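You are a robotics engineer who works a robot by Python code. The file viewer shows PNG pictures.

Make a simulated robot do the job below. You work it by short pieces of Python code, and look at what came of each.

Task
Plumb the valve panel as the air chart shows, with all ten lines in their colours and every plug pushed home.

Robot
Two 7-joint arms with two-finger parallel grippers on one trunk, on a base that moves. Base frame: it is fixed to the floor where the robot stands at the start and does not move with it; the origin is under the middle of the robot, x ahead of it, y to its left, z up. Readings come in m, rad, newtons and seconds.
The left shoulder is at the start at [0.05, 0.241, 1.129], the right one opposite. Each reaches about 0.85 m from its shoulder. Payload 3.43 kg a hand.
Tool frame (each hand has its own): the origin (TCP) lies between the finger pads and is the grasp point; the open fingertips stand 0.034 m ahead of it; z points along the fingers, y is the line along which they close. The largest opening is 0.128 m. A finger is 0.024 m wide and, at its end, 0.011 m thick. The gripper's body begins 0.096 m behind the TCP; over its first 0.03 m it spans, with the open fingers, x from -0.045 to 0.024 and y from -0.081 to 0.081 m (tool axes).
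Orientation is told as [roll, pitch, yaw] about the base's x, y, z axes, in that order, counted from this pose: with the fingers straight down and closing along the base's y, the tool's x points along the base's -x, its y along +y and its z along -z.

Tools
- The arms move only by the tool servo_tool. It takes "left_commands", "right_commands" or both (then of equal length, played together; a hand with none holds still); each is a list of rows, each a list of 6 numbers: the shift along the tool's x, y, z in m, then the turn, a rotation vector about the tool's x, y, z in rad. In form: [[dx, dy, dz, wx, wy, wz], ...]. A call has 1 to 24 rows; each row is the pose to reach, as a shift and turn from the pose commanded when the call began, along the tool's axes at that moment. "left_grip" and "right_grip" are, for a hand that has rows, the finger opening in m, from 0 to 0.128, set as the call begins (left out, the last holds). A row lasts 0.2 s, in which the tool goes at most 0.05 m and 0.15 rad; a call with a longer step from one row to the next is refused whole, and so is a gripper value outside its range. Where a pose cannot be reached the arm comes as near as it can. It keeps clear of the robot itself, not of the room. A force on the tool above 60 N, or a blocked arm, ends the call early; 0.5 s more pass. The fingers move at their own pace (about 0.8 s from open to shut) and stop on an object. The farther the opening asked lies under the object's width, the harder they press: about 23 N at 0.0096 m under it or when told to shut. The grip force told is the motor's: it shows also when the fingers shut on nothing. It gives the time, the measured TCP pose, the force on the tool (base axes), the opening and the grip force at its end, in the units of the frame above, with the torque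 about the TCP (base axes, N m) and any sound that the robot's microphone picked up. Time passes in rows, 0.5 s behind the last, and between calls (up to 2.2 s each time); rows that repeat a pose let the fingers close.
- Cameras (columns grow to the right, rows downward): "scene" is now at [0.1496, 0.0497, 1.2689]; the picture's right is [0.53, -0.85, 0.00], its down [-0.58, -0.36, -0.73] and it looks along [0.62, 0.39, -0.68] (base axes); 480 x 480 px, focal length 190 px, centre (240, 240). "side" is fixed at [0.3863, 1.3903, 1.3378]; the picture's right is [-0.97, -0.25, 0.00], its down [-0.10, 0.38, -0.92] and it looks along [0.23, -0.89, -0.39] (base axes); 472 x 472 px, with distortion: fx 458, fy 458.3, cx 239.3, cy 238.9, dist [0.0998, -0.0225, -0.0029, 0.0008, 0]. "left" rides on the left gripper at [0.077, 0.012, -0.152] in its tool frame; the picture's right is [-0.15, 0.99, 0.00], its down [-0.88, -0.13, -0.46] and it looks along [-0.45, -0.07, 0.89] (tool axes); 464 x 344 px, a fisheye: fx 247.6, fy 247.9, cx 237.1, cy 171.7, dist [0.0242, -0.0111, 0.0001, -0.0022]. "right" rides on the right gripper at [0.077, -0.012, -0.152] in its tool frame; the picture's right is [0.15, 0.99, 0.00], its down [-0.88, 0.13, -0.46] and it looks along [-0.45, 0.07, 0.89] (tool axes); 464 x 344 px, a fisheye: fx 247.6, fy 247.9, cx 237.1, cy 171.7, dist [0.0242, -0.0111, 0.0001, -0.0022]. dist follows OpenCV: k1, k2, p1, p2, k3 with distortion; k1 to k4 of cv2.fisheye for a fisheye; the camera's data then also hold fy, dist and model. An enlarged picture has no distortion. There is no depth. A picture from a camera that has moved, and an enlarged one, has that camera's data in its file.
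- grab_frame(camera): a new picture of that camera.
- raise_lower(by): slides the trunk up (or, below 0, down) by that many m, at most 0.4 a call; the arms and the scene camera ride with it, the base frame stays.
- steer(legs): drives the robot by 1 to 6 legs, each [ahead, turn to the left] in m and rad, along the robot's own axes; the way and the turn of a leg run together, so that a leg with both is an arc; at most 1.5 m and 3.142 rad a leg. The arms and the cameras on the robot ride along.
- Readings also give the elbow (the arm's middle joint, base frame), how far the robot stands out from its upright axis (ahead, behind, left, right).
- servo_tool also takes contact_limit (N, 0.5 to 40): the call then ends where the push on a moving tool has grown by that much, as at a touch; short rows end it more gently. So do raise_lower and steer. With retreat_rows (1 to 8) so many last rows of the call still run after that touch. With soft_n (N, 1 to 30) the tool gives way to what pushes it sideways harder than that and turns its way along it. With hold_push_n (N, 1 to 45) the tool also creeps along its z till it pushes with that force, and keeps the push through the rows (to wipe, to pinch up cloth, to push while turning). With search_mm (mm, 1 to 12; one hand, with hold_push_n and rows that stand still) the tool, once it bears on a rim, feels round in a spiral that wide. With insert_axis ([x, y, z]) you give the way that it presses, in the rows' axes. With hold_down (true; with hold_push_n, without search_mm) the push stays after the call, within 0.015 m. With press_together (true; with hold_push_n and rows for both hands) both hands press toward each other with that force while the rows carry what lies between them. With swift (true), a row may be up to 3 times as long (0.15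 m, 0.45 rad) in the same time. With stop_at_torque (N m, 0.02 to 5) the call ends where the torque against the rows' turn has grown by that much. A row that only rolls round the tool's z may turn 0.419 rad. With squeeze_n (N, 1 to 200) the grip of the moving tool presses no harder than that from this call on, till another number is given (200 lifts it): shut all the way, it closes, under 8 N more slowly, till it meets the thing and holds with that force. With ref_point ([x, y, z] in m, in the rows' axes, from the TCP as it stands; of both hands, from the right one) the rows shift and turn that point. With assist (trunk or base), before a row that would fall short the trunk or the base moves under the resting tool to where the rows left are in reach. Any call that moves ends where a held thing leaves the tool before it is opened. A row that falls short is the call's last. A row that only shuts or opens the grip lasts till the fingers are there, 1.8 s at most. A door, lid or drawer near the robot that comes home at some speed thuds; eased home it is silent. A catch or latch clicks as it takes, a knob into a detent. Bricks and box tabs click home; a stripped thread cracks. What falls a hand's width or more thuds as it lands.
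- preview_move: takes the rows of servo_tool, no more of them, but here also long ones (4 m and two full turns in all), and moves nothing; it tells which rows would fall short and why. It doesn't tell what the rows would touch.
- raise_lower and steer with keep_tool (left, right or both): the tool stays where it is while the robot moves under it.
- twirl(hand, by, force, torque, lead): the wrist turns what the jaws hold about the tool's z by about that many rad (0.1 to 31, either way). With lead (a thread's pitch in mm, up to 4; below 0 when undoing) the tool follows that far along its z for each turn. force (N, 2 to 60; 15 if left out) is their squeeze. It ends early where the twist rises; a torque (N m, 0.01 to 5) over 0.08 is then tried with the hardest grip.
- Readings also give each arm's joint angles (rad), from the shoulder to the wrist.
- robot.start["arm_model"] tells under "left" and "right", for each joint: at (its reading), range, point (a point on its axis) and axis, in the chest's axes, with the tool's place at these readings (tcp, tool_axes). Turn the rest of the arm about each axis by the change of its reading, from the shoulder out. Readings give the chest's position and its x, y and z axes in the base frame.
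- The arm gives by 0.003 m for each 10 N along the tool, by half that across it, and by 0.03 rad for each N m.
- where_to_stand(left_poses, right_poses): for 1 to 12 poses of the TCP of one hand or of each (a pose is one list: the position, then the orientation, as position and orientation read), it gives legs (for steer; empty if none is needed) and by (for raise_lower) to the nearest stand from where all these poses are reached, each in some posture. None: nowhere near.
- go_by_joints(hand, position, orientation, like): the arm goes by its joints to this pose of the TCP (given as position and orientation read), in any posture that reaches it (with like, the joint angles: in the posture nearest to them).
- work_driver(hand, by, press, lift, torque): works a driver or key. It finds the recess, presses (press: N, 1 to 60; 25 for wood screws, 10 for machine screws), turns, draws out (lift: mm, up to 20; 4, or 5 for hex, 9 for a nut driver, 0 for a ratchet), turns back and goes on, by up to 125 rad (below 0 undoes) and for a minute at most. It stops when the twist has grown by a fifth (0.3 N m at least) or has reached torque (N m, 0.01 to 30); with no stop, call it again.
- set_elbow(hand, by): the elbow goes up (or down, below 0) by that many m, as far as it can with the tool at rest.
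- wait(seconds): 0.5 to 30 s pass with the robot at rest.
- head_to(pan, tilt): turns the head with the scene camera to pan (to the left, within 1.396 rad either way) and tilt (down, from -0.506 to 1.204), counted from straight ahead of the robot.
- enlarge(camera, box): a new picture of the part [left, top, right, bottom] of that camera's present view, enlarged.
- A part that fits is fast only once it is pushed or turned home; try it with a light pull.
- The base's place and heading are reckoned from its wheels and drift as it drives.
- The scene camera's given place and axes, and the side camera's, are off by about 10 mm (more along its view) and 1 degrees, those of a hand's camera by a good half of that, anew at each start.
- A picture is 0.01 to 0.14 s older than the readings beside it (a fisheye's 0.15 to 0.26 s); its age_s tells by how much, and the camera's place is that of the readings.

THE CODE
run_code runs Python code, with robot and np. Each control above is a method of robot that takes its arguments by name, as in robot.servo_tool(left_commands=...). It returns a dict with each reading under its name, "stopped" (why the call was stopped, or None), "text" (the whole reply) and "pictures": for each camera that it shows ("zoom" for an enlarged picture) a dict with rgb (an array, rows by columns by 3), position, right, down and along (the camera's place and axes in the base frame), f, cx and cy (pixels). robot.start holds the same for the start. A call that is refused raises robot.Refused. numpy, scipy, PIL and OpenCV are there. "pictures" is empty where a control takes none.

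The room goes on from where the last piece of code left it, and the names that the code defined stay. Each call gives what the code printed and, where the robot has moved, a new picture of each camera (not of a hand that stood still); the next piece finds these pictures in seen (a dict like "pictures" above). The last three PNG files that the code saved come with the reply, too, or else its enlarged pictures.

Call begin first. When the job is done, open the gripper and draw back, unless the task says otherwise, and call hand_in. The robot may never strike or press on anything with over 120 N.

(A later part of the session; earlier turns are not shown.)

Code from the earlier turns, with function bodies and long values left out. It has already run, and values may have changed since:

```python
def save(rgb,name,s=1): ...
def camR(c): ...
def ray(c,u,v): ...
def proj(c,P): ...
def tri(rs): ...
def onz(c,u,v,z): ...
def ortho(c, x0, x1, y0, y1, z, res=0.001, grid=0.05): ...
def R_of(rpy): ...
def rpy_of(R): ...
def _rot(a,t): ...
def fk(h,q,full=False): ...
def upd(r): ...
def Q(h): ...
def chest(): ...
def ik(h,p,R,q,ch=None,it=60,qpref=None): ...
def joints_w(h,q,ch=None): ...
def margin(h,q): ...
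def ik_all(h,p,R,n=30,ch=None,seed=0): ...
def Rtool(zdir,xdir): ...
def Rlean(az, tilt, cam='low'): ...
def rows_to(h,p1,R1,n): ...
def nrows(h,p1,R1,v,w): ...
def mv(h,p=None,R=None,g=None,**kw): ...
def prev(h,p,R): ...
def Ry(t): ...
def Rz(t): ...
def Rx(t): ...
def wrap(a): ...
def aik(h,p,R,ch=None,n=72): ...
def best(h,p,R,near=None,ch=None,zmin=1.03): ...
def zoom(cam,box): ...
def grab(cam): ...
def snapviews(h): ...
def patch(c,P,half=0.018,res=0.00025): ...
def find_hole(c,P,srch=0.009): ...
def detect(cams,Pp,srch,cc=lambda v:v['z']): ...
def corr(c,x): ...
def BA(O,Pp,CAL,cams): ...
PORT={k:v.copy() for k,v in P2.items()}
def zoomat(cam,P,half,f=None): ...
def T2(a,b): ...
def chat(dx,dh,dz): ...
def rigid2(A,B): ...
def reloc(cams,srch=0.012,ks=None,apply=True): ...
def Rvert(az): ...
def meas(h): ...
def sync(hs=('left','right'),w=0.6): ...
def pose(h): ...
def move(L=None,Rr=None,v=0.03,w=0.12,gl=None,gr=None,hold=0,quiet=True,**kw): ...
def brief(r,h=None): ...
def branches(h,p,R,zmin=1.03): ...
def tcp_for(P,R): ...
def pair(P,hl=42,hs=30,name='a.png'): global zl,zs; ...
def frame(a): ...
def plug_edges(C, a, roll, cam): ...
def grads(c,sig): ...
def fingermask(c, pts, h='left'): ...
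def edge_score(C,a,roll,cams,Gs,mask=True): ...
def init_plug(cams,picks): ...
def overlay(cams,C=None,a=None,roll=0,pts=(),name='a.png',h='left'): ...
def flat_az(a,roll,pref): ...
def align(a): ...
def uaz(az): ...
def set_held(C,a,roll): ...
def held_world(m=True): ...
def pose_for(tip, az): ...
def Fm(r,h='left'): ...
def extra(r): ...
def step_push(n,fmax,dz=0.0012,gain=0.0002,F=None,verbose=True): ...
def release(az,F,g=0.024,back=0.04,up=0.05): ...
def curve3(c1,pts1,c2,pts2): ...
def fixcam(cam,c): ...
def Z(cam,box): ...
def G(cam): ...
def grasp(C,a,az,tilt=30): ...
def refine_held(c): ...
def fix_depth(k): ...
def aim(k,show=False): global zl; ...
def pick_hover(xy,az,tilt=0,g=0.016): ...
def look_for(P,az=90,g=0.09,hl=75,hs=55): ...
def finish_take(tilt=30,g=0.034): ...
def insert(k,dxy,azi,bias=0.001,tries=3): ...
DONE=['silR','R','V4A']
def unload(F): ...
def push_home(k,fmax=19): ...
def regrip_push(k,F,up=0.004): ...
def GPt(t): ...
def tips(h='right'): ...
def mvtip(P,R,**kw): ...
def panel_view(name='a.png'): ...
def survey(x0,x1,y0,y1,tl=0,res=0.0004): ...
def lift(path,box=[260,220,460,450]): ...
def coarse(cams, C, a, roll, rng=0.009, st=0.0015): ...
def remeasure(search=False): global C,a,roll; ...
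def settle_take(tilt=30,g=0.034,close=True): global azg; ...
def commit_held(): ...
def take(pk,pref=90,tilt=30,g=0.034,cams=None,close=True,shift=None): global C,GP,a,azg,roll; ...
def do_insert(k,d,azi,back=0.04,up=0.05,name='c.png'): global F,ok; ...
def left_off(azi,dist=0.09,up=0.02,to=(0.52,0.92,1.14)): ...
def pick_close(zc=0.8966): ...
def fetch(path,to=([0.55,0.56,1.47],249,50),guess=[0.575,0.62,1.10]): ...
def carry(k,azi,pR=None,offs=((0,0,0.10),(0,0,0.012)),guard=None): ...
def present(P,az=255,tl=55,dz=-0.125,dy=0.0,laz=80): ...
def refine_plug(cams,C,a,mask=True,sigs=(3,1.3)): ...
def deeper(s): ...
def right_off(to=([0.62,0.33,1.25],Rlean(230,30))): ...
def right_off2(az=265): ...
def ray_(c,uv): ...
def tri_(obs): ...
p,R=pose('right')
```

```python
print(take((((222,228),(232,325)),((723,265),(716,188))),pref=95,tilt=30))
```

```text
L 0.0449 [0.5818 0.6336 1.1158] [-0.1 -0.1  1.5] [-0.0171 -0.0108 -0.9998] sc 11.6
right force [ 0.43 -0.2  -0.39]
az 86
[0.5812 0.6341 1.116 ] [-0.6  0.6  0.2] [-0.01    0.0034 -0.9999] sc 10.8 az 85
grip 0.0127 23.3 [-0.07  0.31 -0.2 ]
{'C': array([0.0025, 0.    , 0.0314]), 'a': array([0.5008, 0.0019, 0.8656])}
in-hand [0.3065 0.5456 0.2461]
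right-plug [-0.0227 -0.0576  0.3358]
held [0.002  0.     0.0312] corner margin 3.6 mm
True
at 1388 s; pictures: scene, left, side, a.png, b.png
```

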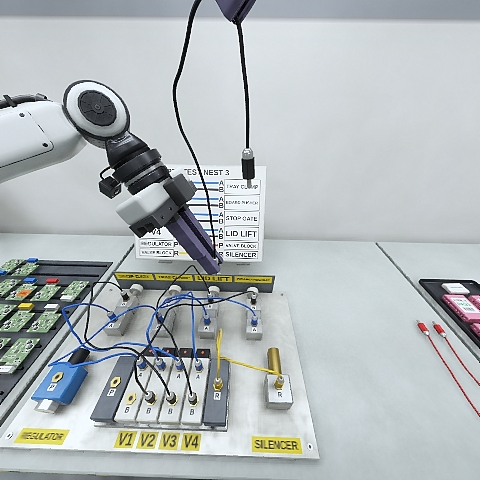

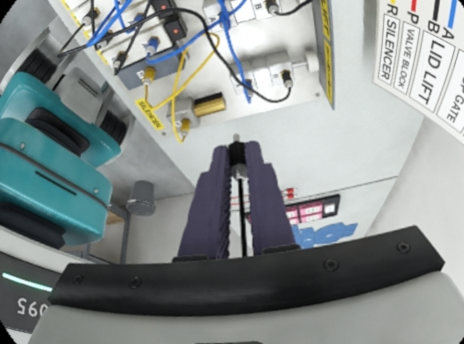

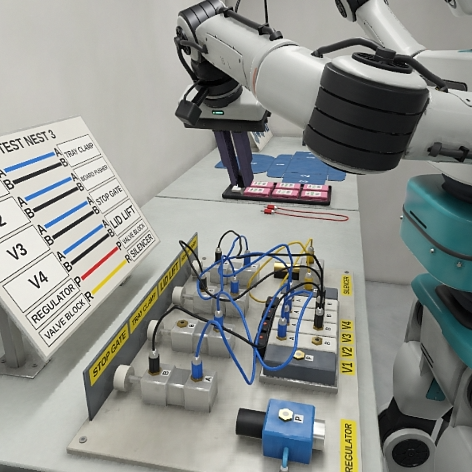

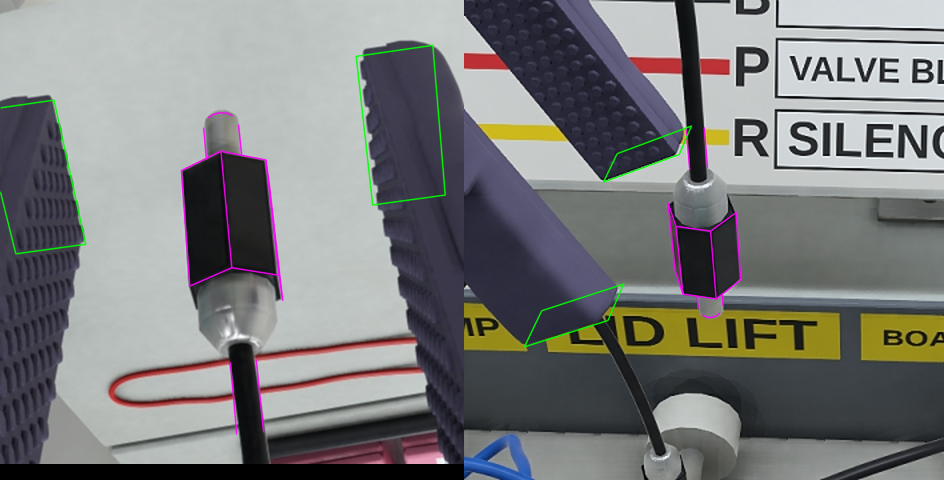

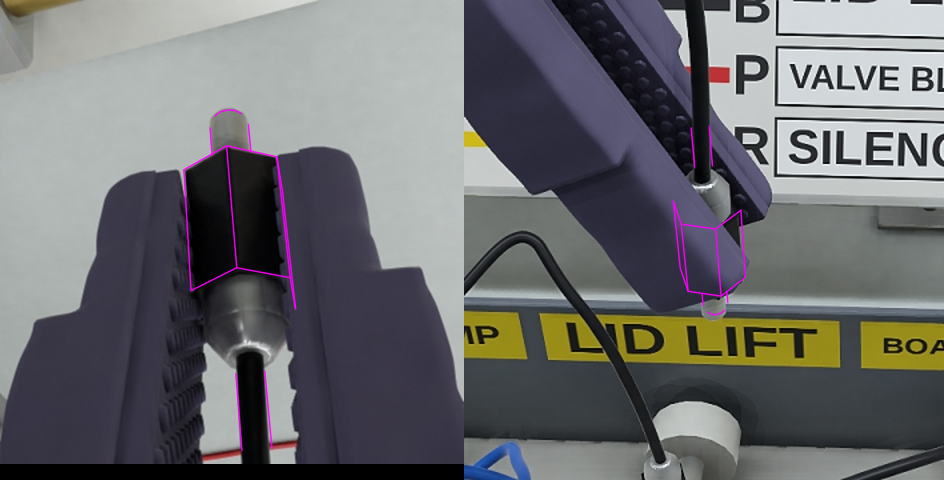

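```python
k='trayB'; azi=100
if carry(k,azi,([0.60,0.725,1.23],Rlean(255,50)),offs=((0,0.025,0.15),(0,0.025,0.016),(0,0,0.012)),guard=4):
    d,okh=aim(k,True)
```

```text
l p[0.6387 0.8068 0.975 ] F[0.2, -0.4, -1.1] w0.0126 g23.1 | r p[0.6024 0.7232 1.2304] F[0.1, -0.1, -0.9] w0.0031 g23.1  ['left_mean force: [-0.02, -0.29, 0.25]', 'right_mean force: [-0.1, -0.04, -0.31]']
aim trayB fit [ 0.7 -0.1 -0.7] hole-map [ 1.5 -2.   0. ] hole-tip [  1.   -1.8 -10.8]
at 1400 s; pictures: scene, right, left, side, a.png
```

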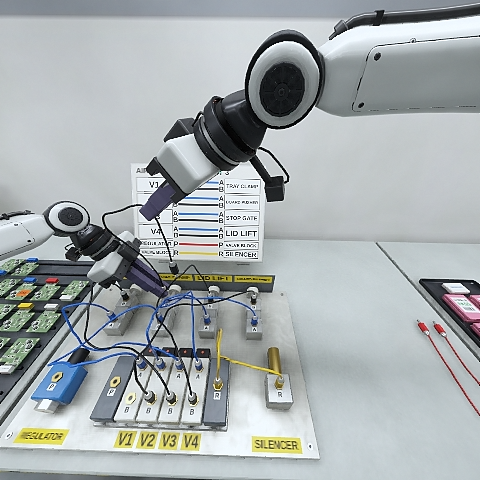

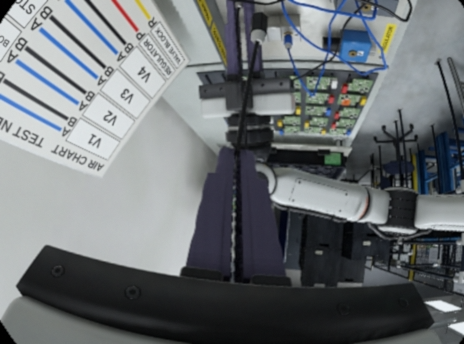

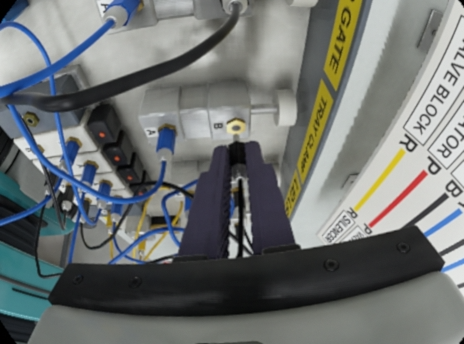

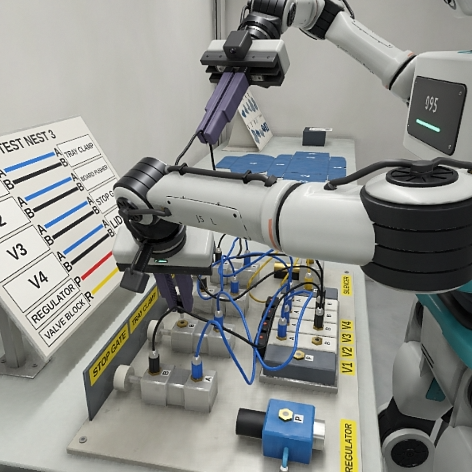

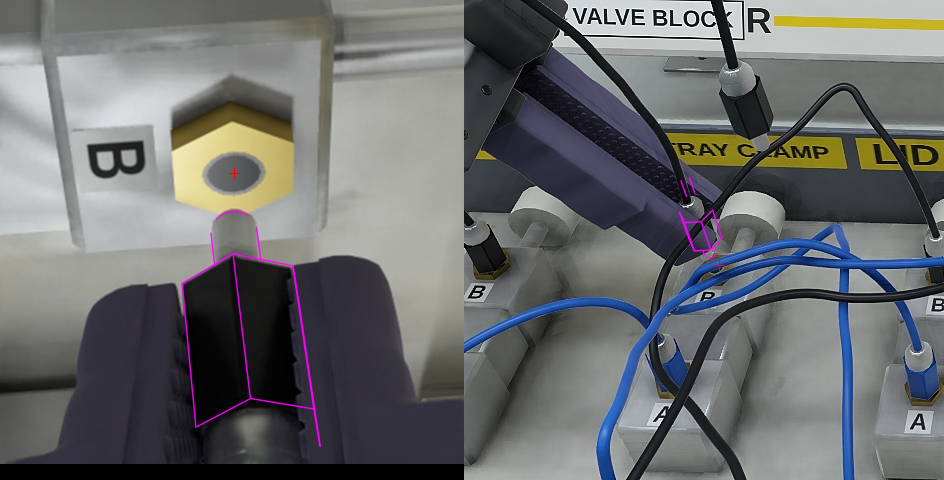

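```python
if do_insert(k,d,azi,back=0.035,up=0.07):
    print(present([0.545,0.73,1.24],az=255,tl=55,dz=-0.15,laz=105))
```

```text
-1.7:-1,0,0 -0.8:0,0,-1 -0.3:0,0,0 1.3:0,-1,0 3.1:0,-1,2 3.1:0,-1,3 2.5:1,0,4 2.7:2,0,5 4.7:0,0,4 5.2:-1,0,6 7.1:-1,-1,8 7.6:-2,0,10 8.0:-1,0,11 8.4:-2,1,13 11.2:0,0,10*['heard: snap'] 11.4:-1,2,14 11.4:0,2,16
snap True tip-port [  0.2  -2.2 -11.4]
release at [ 1.8  -1.71  2.82]
r p[0.5477 0.7293 1.241 ] F[0.3, -0.1, 0.0] w0.0031 g23.0  
  err {'right': array([ 0.0027, -0.0007,  0.001 ,  0.0091])}
True
at 1430 s; pictures: scene, right, left, side, c.png, a.png
```

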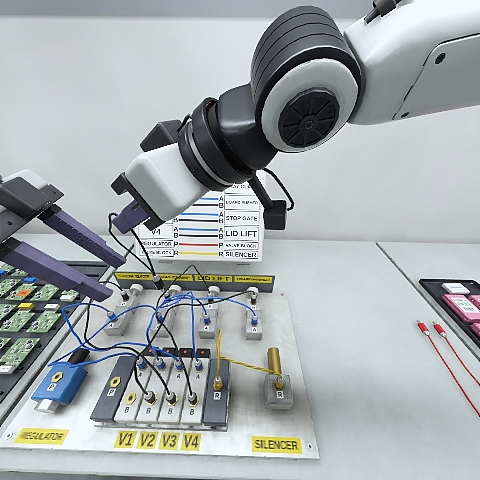

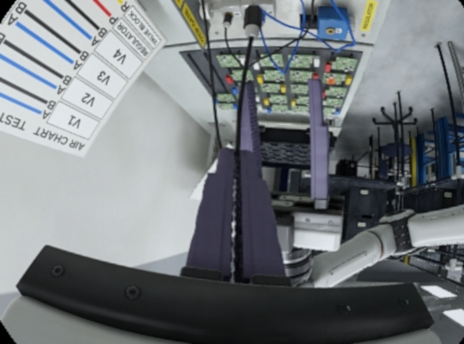

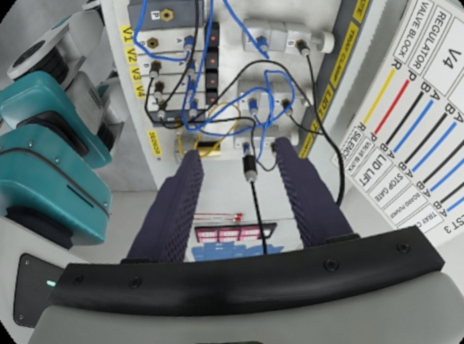

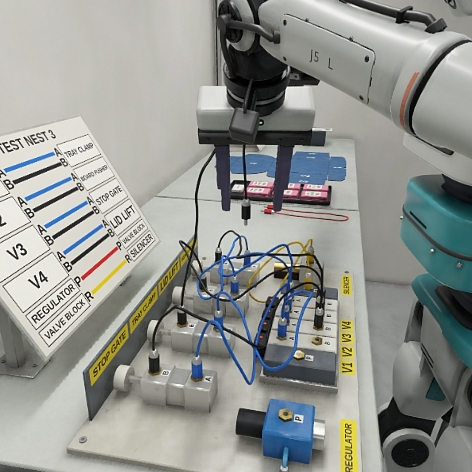

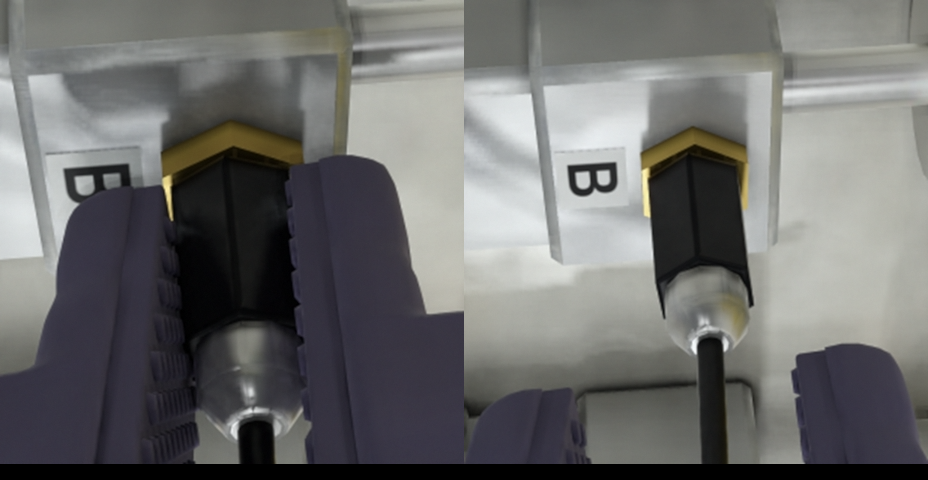

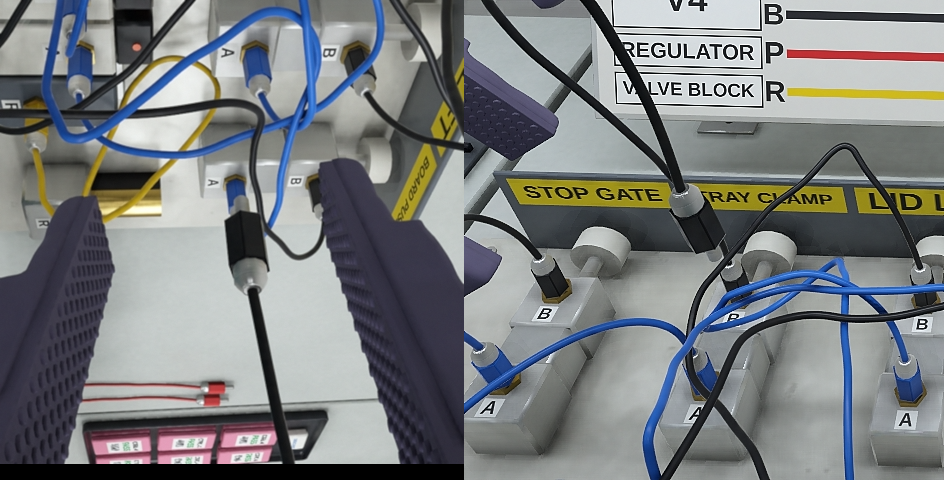

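```python
print(take((((241,199),(253,291)),((718,260),(680,189))),pref=100,tilt=35))
```

```text
L 0.0459 [0.5496 0.7335 1.0973] [-0.3 -0.4  1.2] [-0.016  -0.1092 -0.9939] sc 10.8
right force [-0.04 -0.25 -0.24]
az 102
[0.5495 0.7337 1.0969] [-0.   0.2 -0.4] [ 0.0109 -0.0782 -0.9969] sc 9.6 az 104
grip 0.0125 23.5 [-0.3  -0.02  0.02]
{'C': array([0.0011, 0.    , 0.0338]), 'a': array([0.5725, 0.0007, 0.8199])}
in-hand [ 0.8177  0.2133 -0.5519]
right-plug [-0.0017 -0.0044  0.1441]
held [0.0008 0.     0.0338] corner margin 4.4 mm
True
at 1437 s; pictures: scene, left, side, a.png, b.png
```

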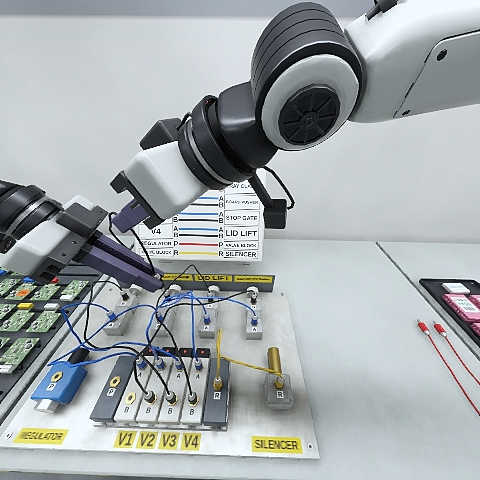

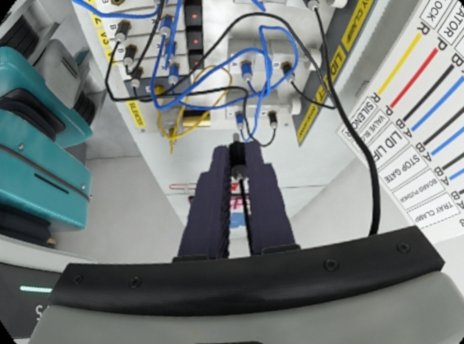

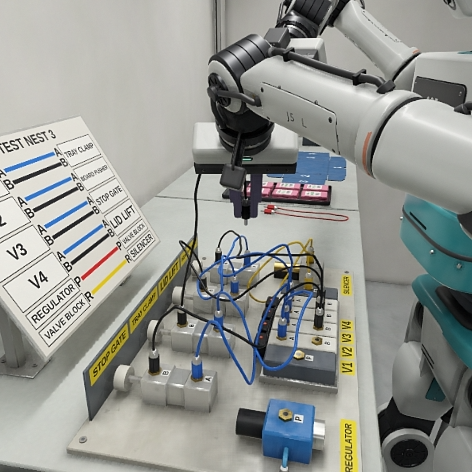

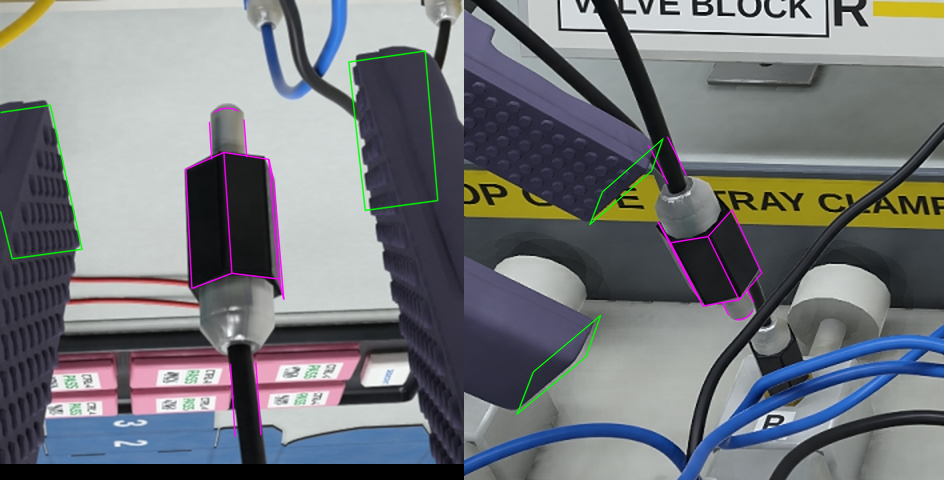

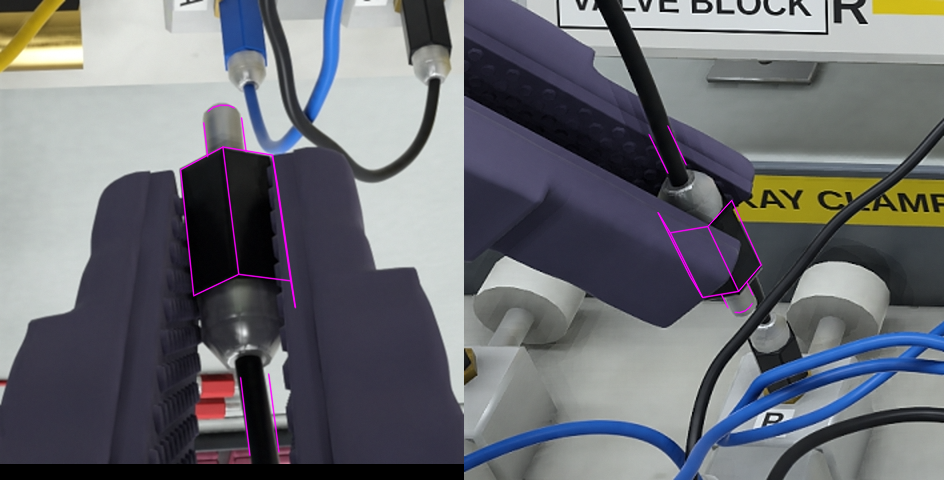

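```python
okr=right_off2(262); print(okr)
k='V1B'; azi=85
if okr and carry(k,azi,None,offs=((0.05,-0.02,0.18),(-0.04,0,0.15),(-0.04,0,0.025),(0,0,0.012)),guard=4):
    d,okh=aim(k,True)
```

```text
True
l p[0.4258 0.7993 0.9759] F[0.0, 0.6, 0.7] w0.0125 g23.3 | r p[0.6168 0.3287 1.2503] F[-0.4, 0.5, 0.0] w0.0455 g0.0  ['left_mean force: [0.26, 0.07, -0.56]', 'right_mean force: [0.18, -0.26, -0.3]']
aim V1B fit [ 1.  -0.6 -0.3] hole-map [ 1.1 -0.5  0. ] hole-tip [ -2.5  -1.8 -11.5]
at 1463 s; pictures: scene, right, left, side, a.png
```

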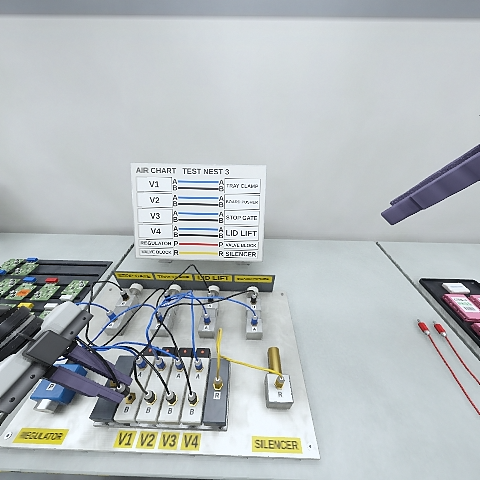

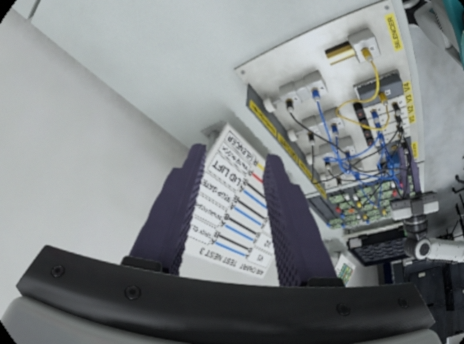

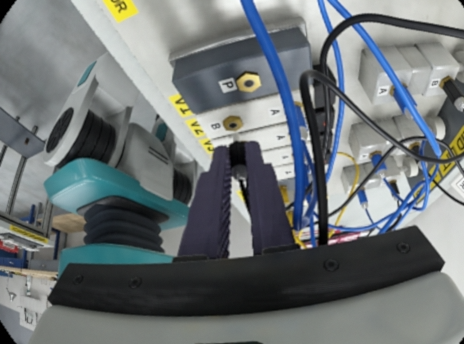

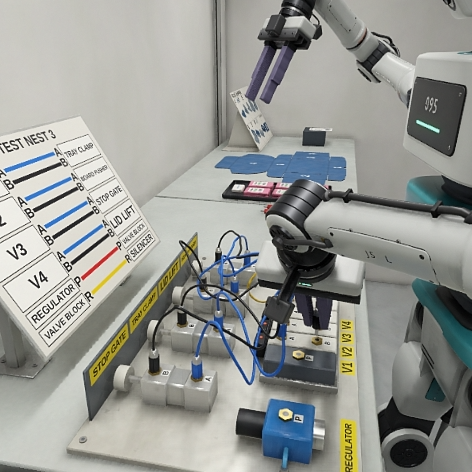

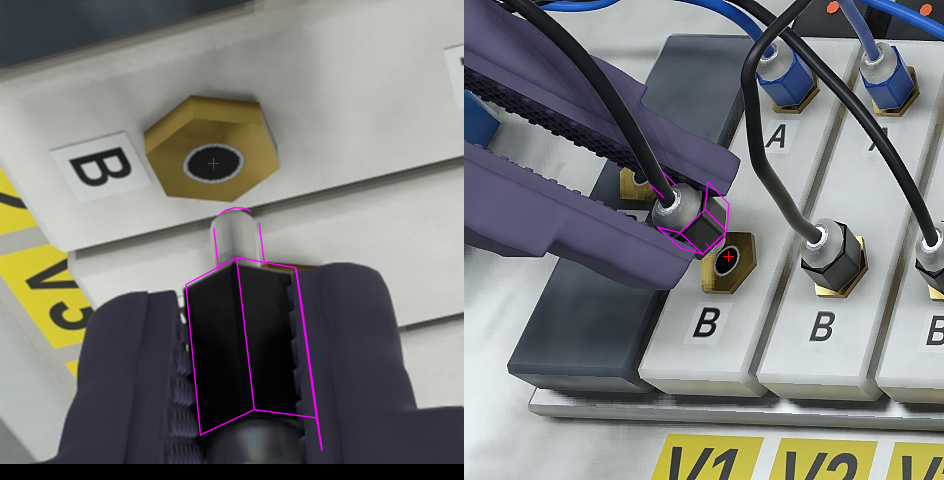

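```python
if do_insert(k,d+[0.0003,0],azi,back=0.03,up=0.07):
    left_off(azi,dist=0.04,up=0.07,to=(0.50,0.97,1.17)); panel_view()
print(DONE)
```

```text
-4.9:0,0,0 -3.4:0,0,0 -0.3:0,0,0 0.3:1,1,0 1.0:0,0,1 2.5:0,0,4 2.8:0,1,5 6.2:0,0,5 5.2:0,1,7 6.8:0,0,9 6.9:-1,-1,9 6.8:0,2,13 10.0:-1,-1,10*['heard: snap'] 11.7:-1,-1,9 12.0:-2,0,14 11.9:-2,0,16
snap True tip-port [  0.3  -0.4 -11.9]
release at [ 1.46 -0.48  2.59]
l p[0.5075 0.9688 1.1713] F[-0.1, 0.1, 0.5] w0.0238 g0.1  
  err {'left': array([ 0.0075, -0.0012,  0.0013,  0.004 ])}
['silR', 'R', 'V4A', 'lidA', 'V4B', 'lidB', 'V3A', 'stopA', 'bpA', 'V2A', 'trayA', 'V1A', 'V3B', 'stopB', 'bpB', 'V2B', 'trayB', 'V1B']
at 1491 s; pictures: scene, left, side, c.png, a.png
```

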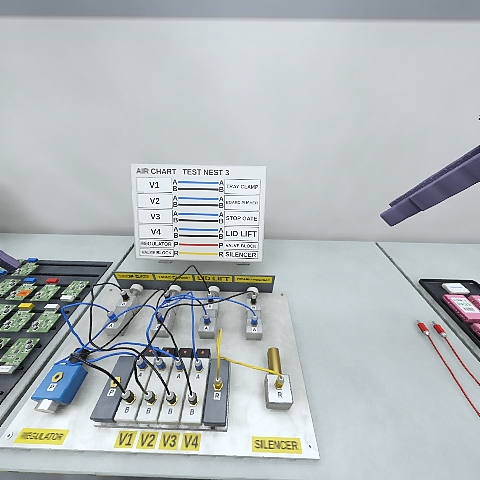

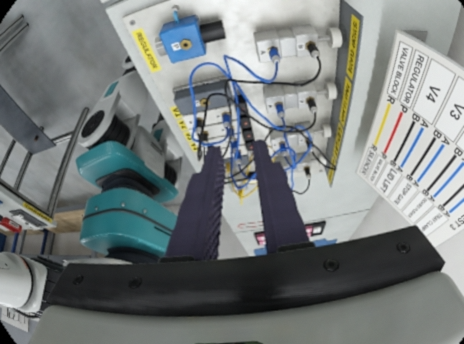

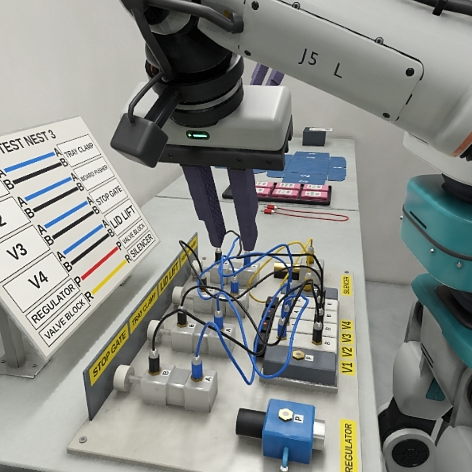

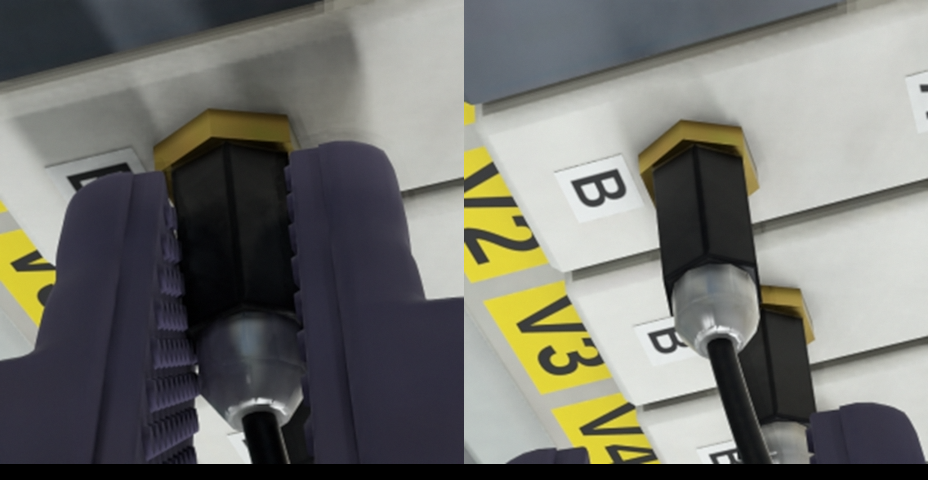

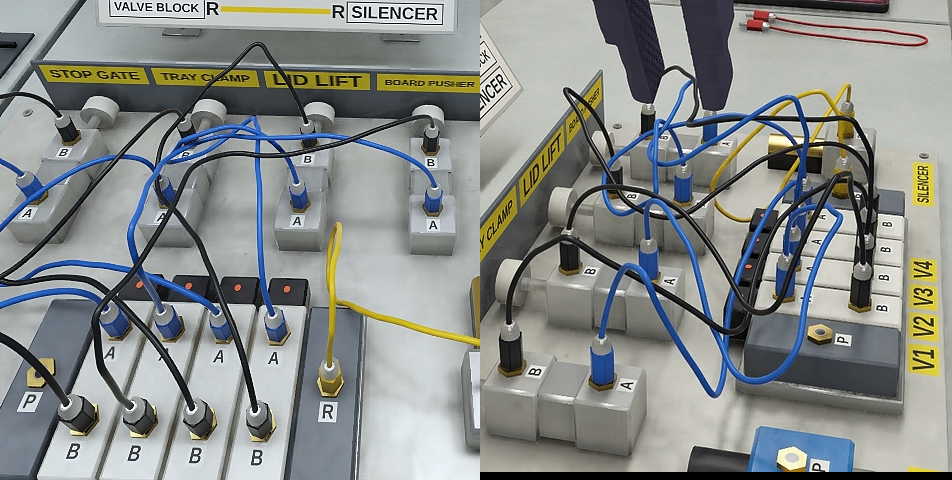

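```python
sync(); survey(0.38,0.70,-0.04,0.18,tl=0,res=0.0004)
```

```text
at 1494 s; pictures: scene, right, side, a.png
```

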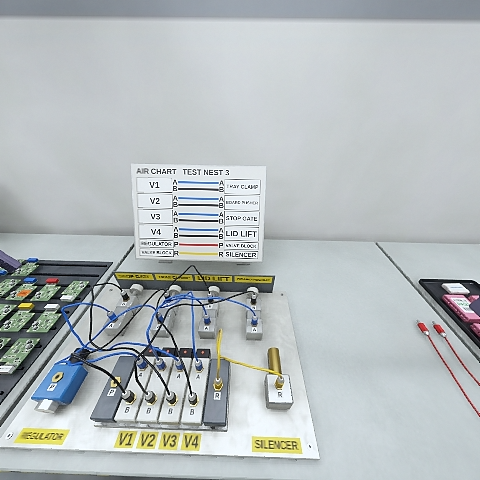

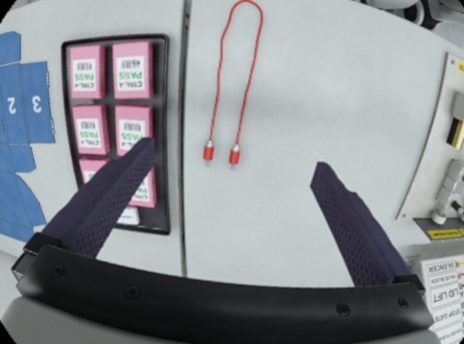

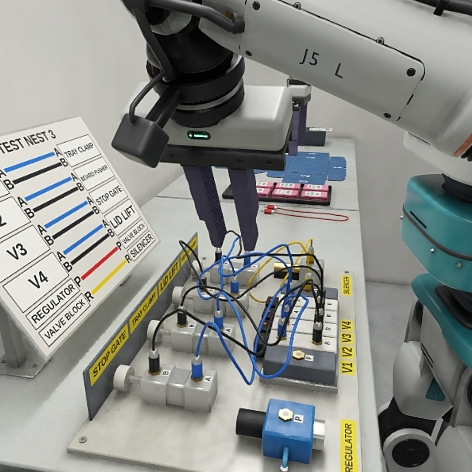

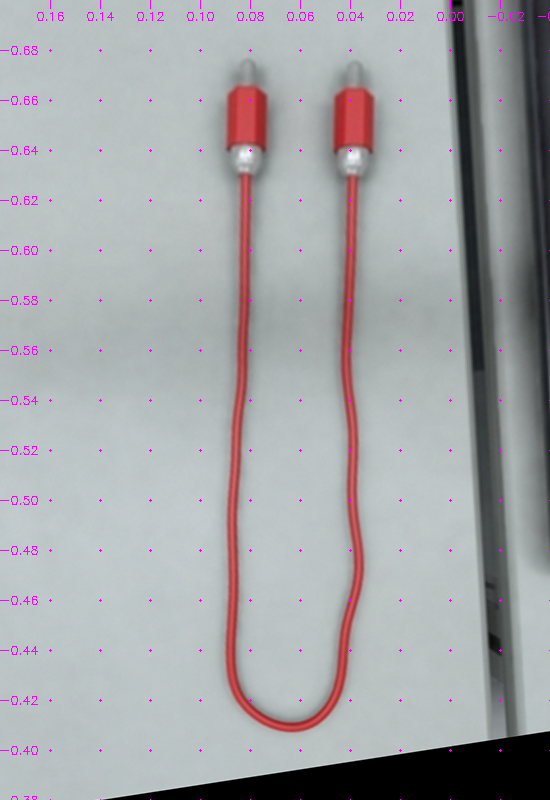

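```python
print(Q('right')); print([j['range'] for j in robot.start['arm_model']['right']['joints']] if 'joints' in robot.start['arm_model']['right'] else robot.start['arm_model']['right'].keys())
r=mv('right',[0.56,0.09,1.03],Rlean(268,0),g=0.02); print(Q('right'))
print(prev('right',[0.548,0.0835,0.8945],Rlean(357,0)))
```

```text
[ 2.286  1.775 -1.852  1.784  1.524 -2.014  0.271]
dict_keys(['at', 'range', 'point', 'axis', 'slides', 'tcp', 'tool_axes'])
[ 1.977  1.84  -1.765  1.911  1.536 -1.798 -1.211]
every row is in reach
at 1497 s; pictures: scene, right, side
```

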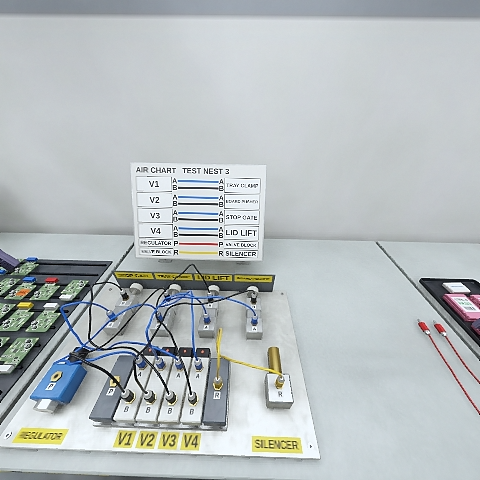

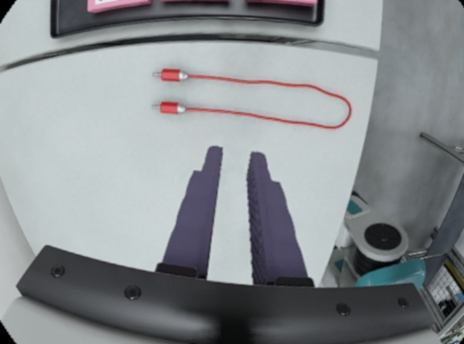

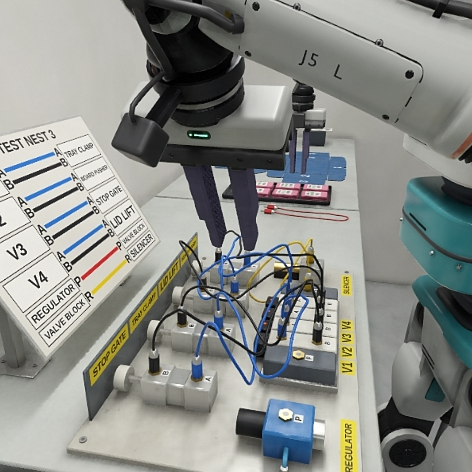

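```python
z=pick_hover((0.548,0.0835),357,g=0.02)
```

```text
[ 1.876  1.881 -2.073  1.894  1.419 -1.401 -2.793]
at 1501 s; pictures: scene, right, side, a.png
```

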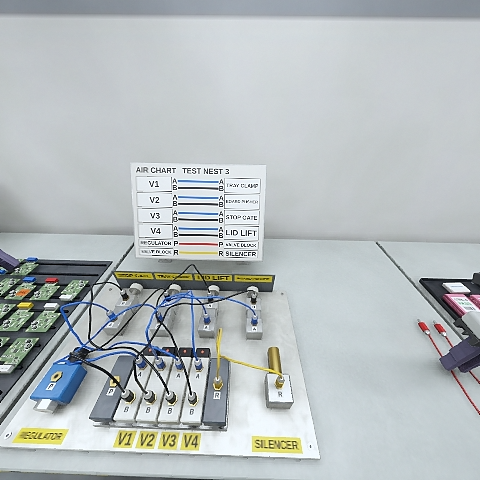

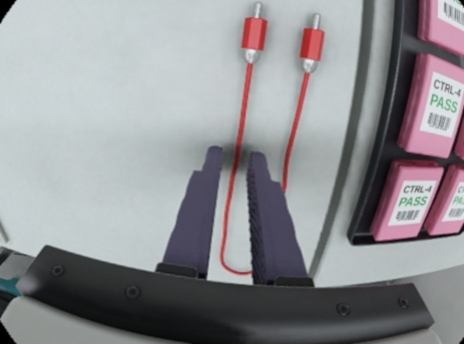

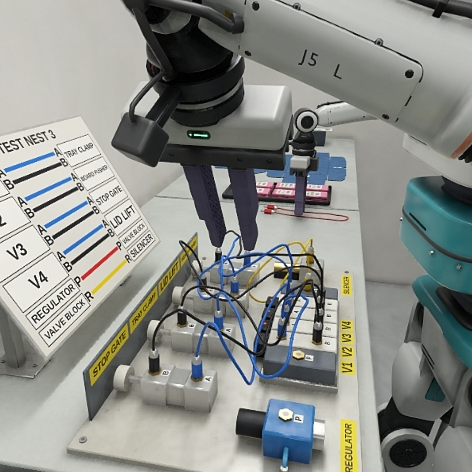

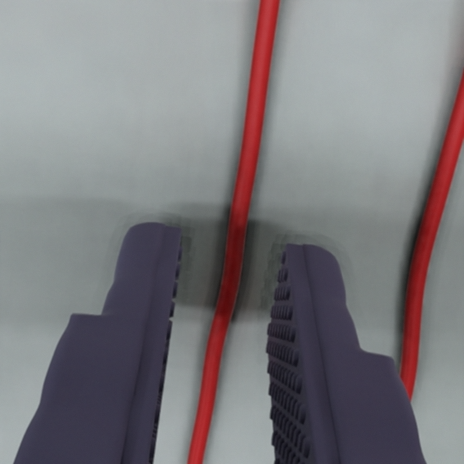

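```python
if pick_close():
    fetch([([0.58,0.12,1.10],310,5),([0.63,0.17,1.30],262,25),([0.67,0.24,1.43],245,45),([0.64,0.40,1.48],249,50)],to=([0.56,0.55,1.49],249,50),guess=[0.585,0.61,1.10])
```

```text
touch at [0.5493 0.0856 0.8944] True
r p[0.5495 0.0857 0.944 ] F[0.0, -0.9, -0.7] w0.0033 g22.7  
r p[0.5797 0.1197 1.1018] F[0.4, 0.1, 0.3] w0.0033 g22.7  
r p[0.6286 0.1721 1.3022] F[-0.6, 0.2, -0.6] w0.0033 g22.6  
r p[0.6698 0.2397 1.431 ] F[-0.5, -0.3, 0.7] w0.0033 g22.7  
r p[0.6388 0.4022 1.4817] F[-0.5, 0.5, -0.2] w0.0033 g22.9  
[-0.353  2.431  1.295  1.475  2.51  -1.292 -0.019]
at 1535 s; pictures: scene, right, left, side, c.png, a.png
```

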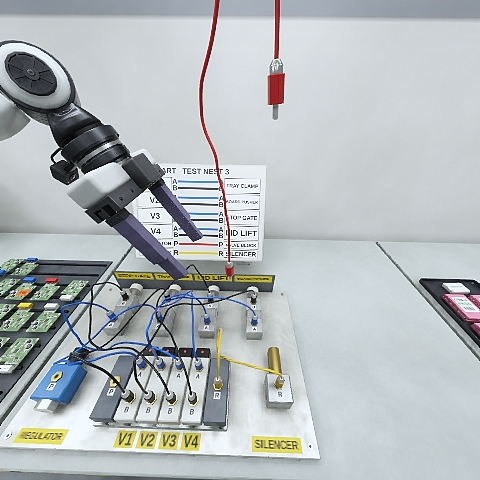

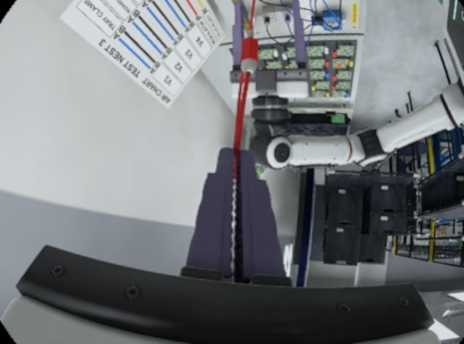

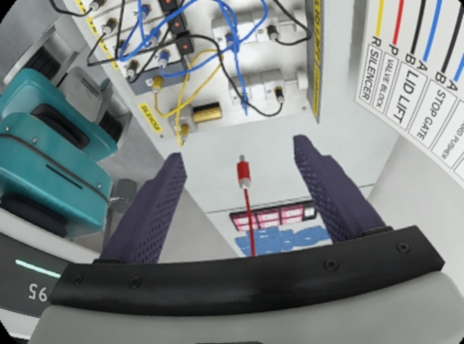

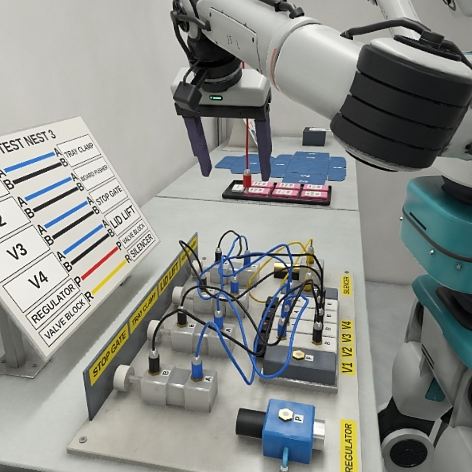

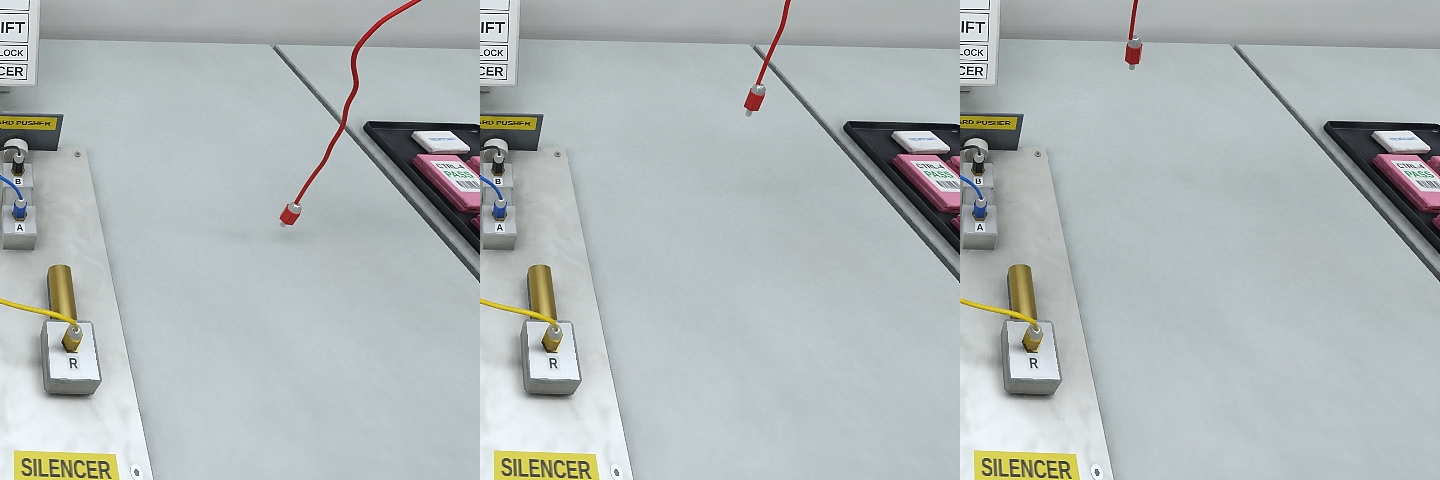

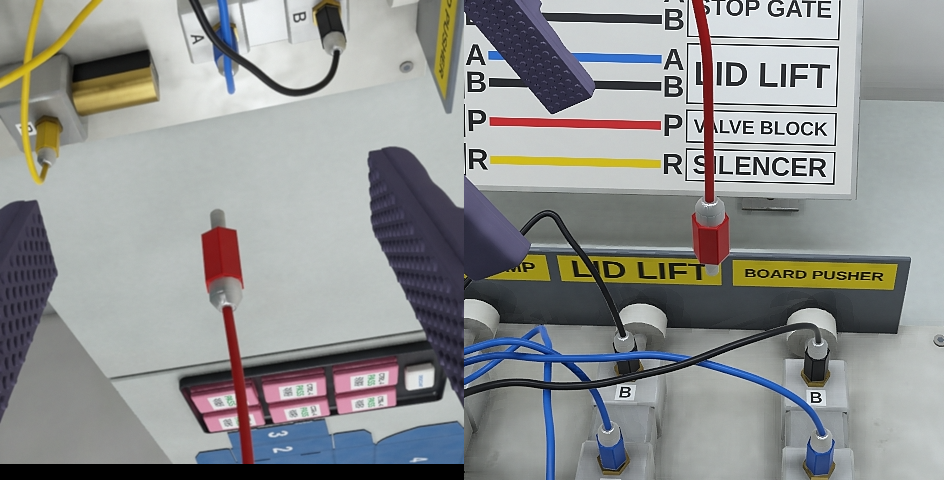

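```python
print(take((((217,211),(228,307)),((712,275),(709,200))),pref=95,tilt=30))
```

```text
L 0.0451 [0.5813 0.6069 1.1099] [ 0.1 -0.   1.7] [-0.0122  0.003  -0.9999] sc 11.1
right force [ 0.26  0.07 -0.13]
az 90
[0.5809 0.6076 1.1104] [-0.4  0.7  0.6] [-0.0103 -0.0059 -0.9999] sc 9.6 az 88
grip 0.0129 23.6 [ 0.   -0.15  0.13]
{'C': array([0.0019, 0.    , 0.0303]), 'a': array([0.4984, 0.0037, 0.867 ])}
in-hand [ 0.5218 -0.3861 -0.806 ]
right-plug [-0.0213 -0.0568  0.3791]
held [0.0023 0.     0.0305] corner margin 3.1 mm
True
at 1542 s; pictures: scene, left, side, a.png, b.png
```

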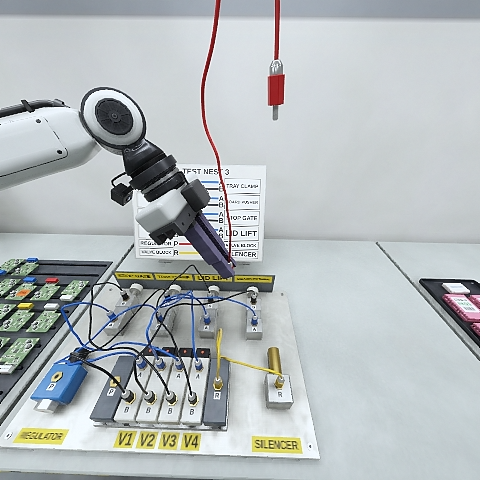

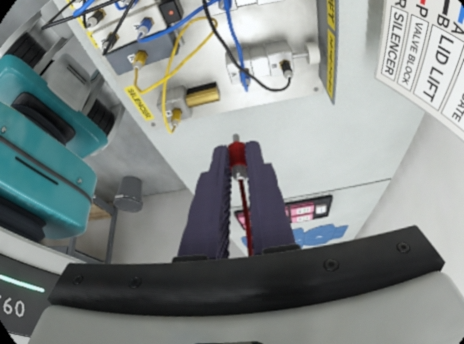

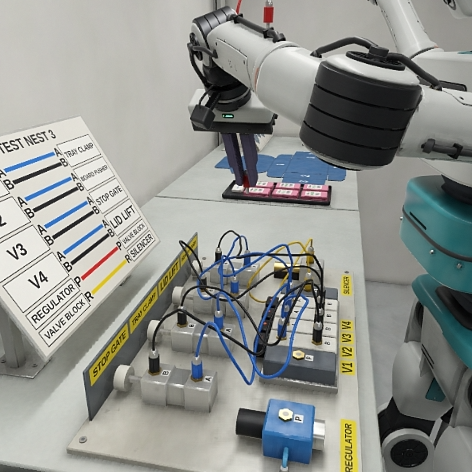

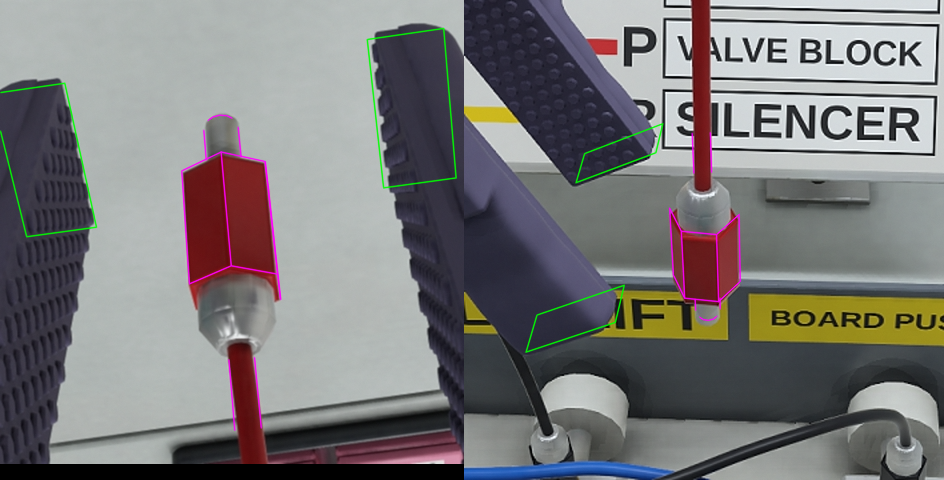

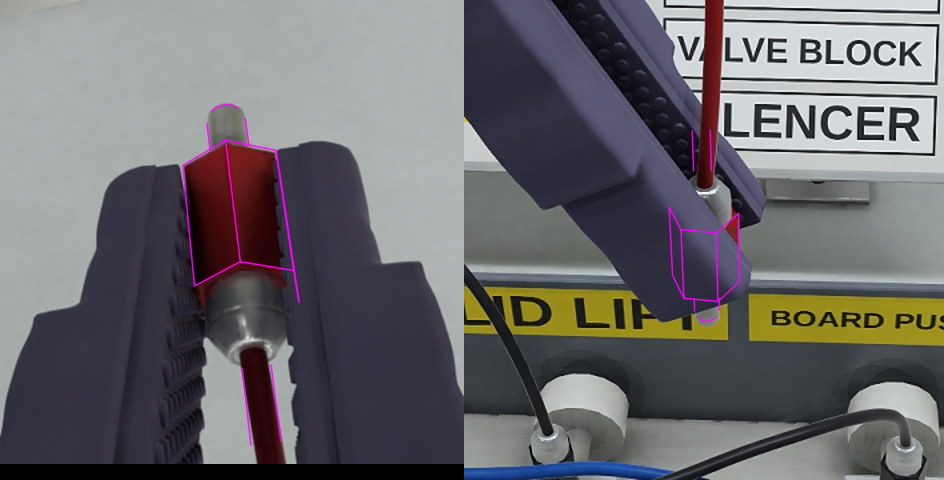

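```python
k='P'; azi=85
def carry2(k,azi,steps,guard=4):
    for i,(o,pr) in enumerate(steps):
        pL=pose_for(PORT[k]+np.array(o,float),azi); last=i==len(steps)-1
        Rr=None if pr is None else (np.array(pr,float),Rlean(255,50))
        a_={'left_commands':rows_to('left',*pL,8)}
        if Rr is not None: a_['right_commands']=rows_to('right',*Rr,8)
        t=robot.preview_move(**a_)['text']
        if 'every row is in reach' not in t: print(t); return False
        kw=dict(contact_limit=guard) if guard and i>0 else {}
        r=move(L=pL,Rr=Rr,v=0.012 if i==0 else 0.01,w=0.08,hold=2 if last else 0,**kw)
        if r['stopped'] or r['short']: return False
        if i==0: sync(w=0.6)
    upd(robot.wait(seconds=0.5)); brief(r); return True
if carry2(k,azi,[((-0.045,0,0.17),(0.54,0.70,1.40)),((-0.045,0,0.025),(0.53,0.73,1.255)),((0,0,0.012),None)]):
    d,okh=aim(k,True)
print(Q('right'))
```

```text
right hand would fall short: row 6, 7, 8 (row 6: joint 2 at its end (1 is at the shoulder); short by 0.007 m and 0.0 rad; another posture of the arm reaches the last pose; with assist the robot looks for a place from which the rows are in reach)
[-0.354  2.429  1.295  1.48   2.51  -1.288 -0.019]
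at 1542 s; pictures: scene, side
```

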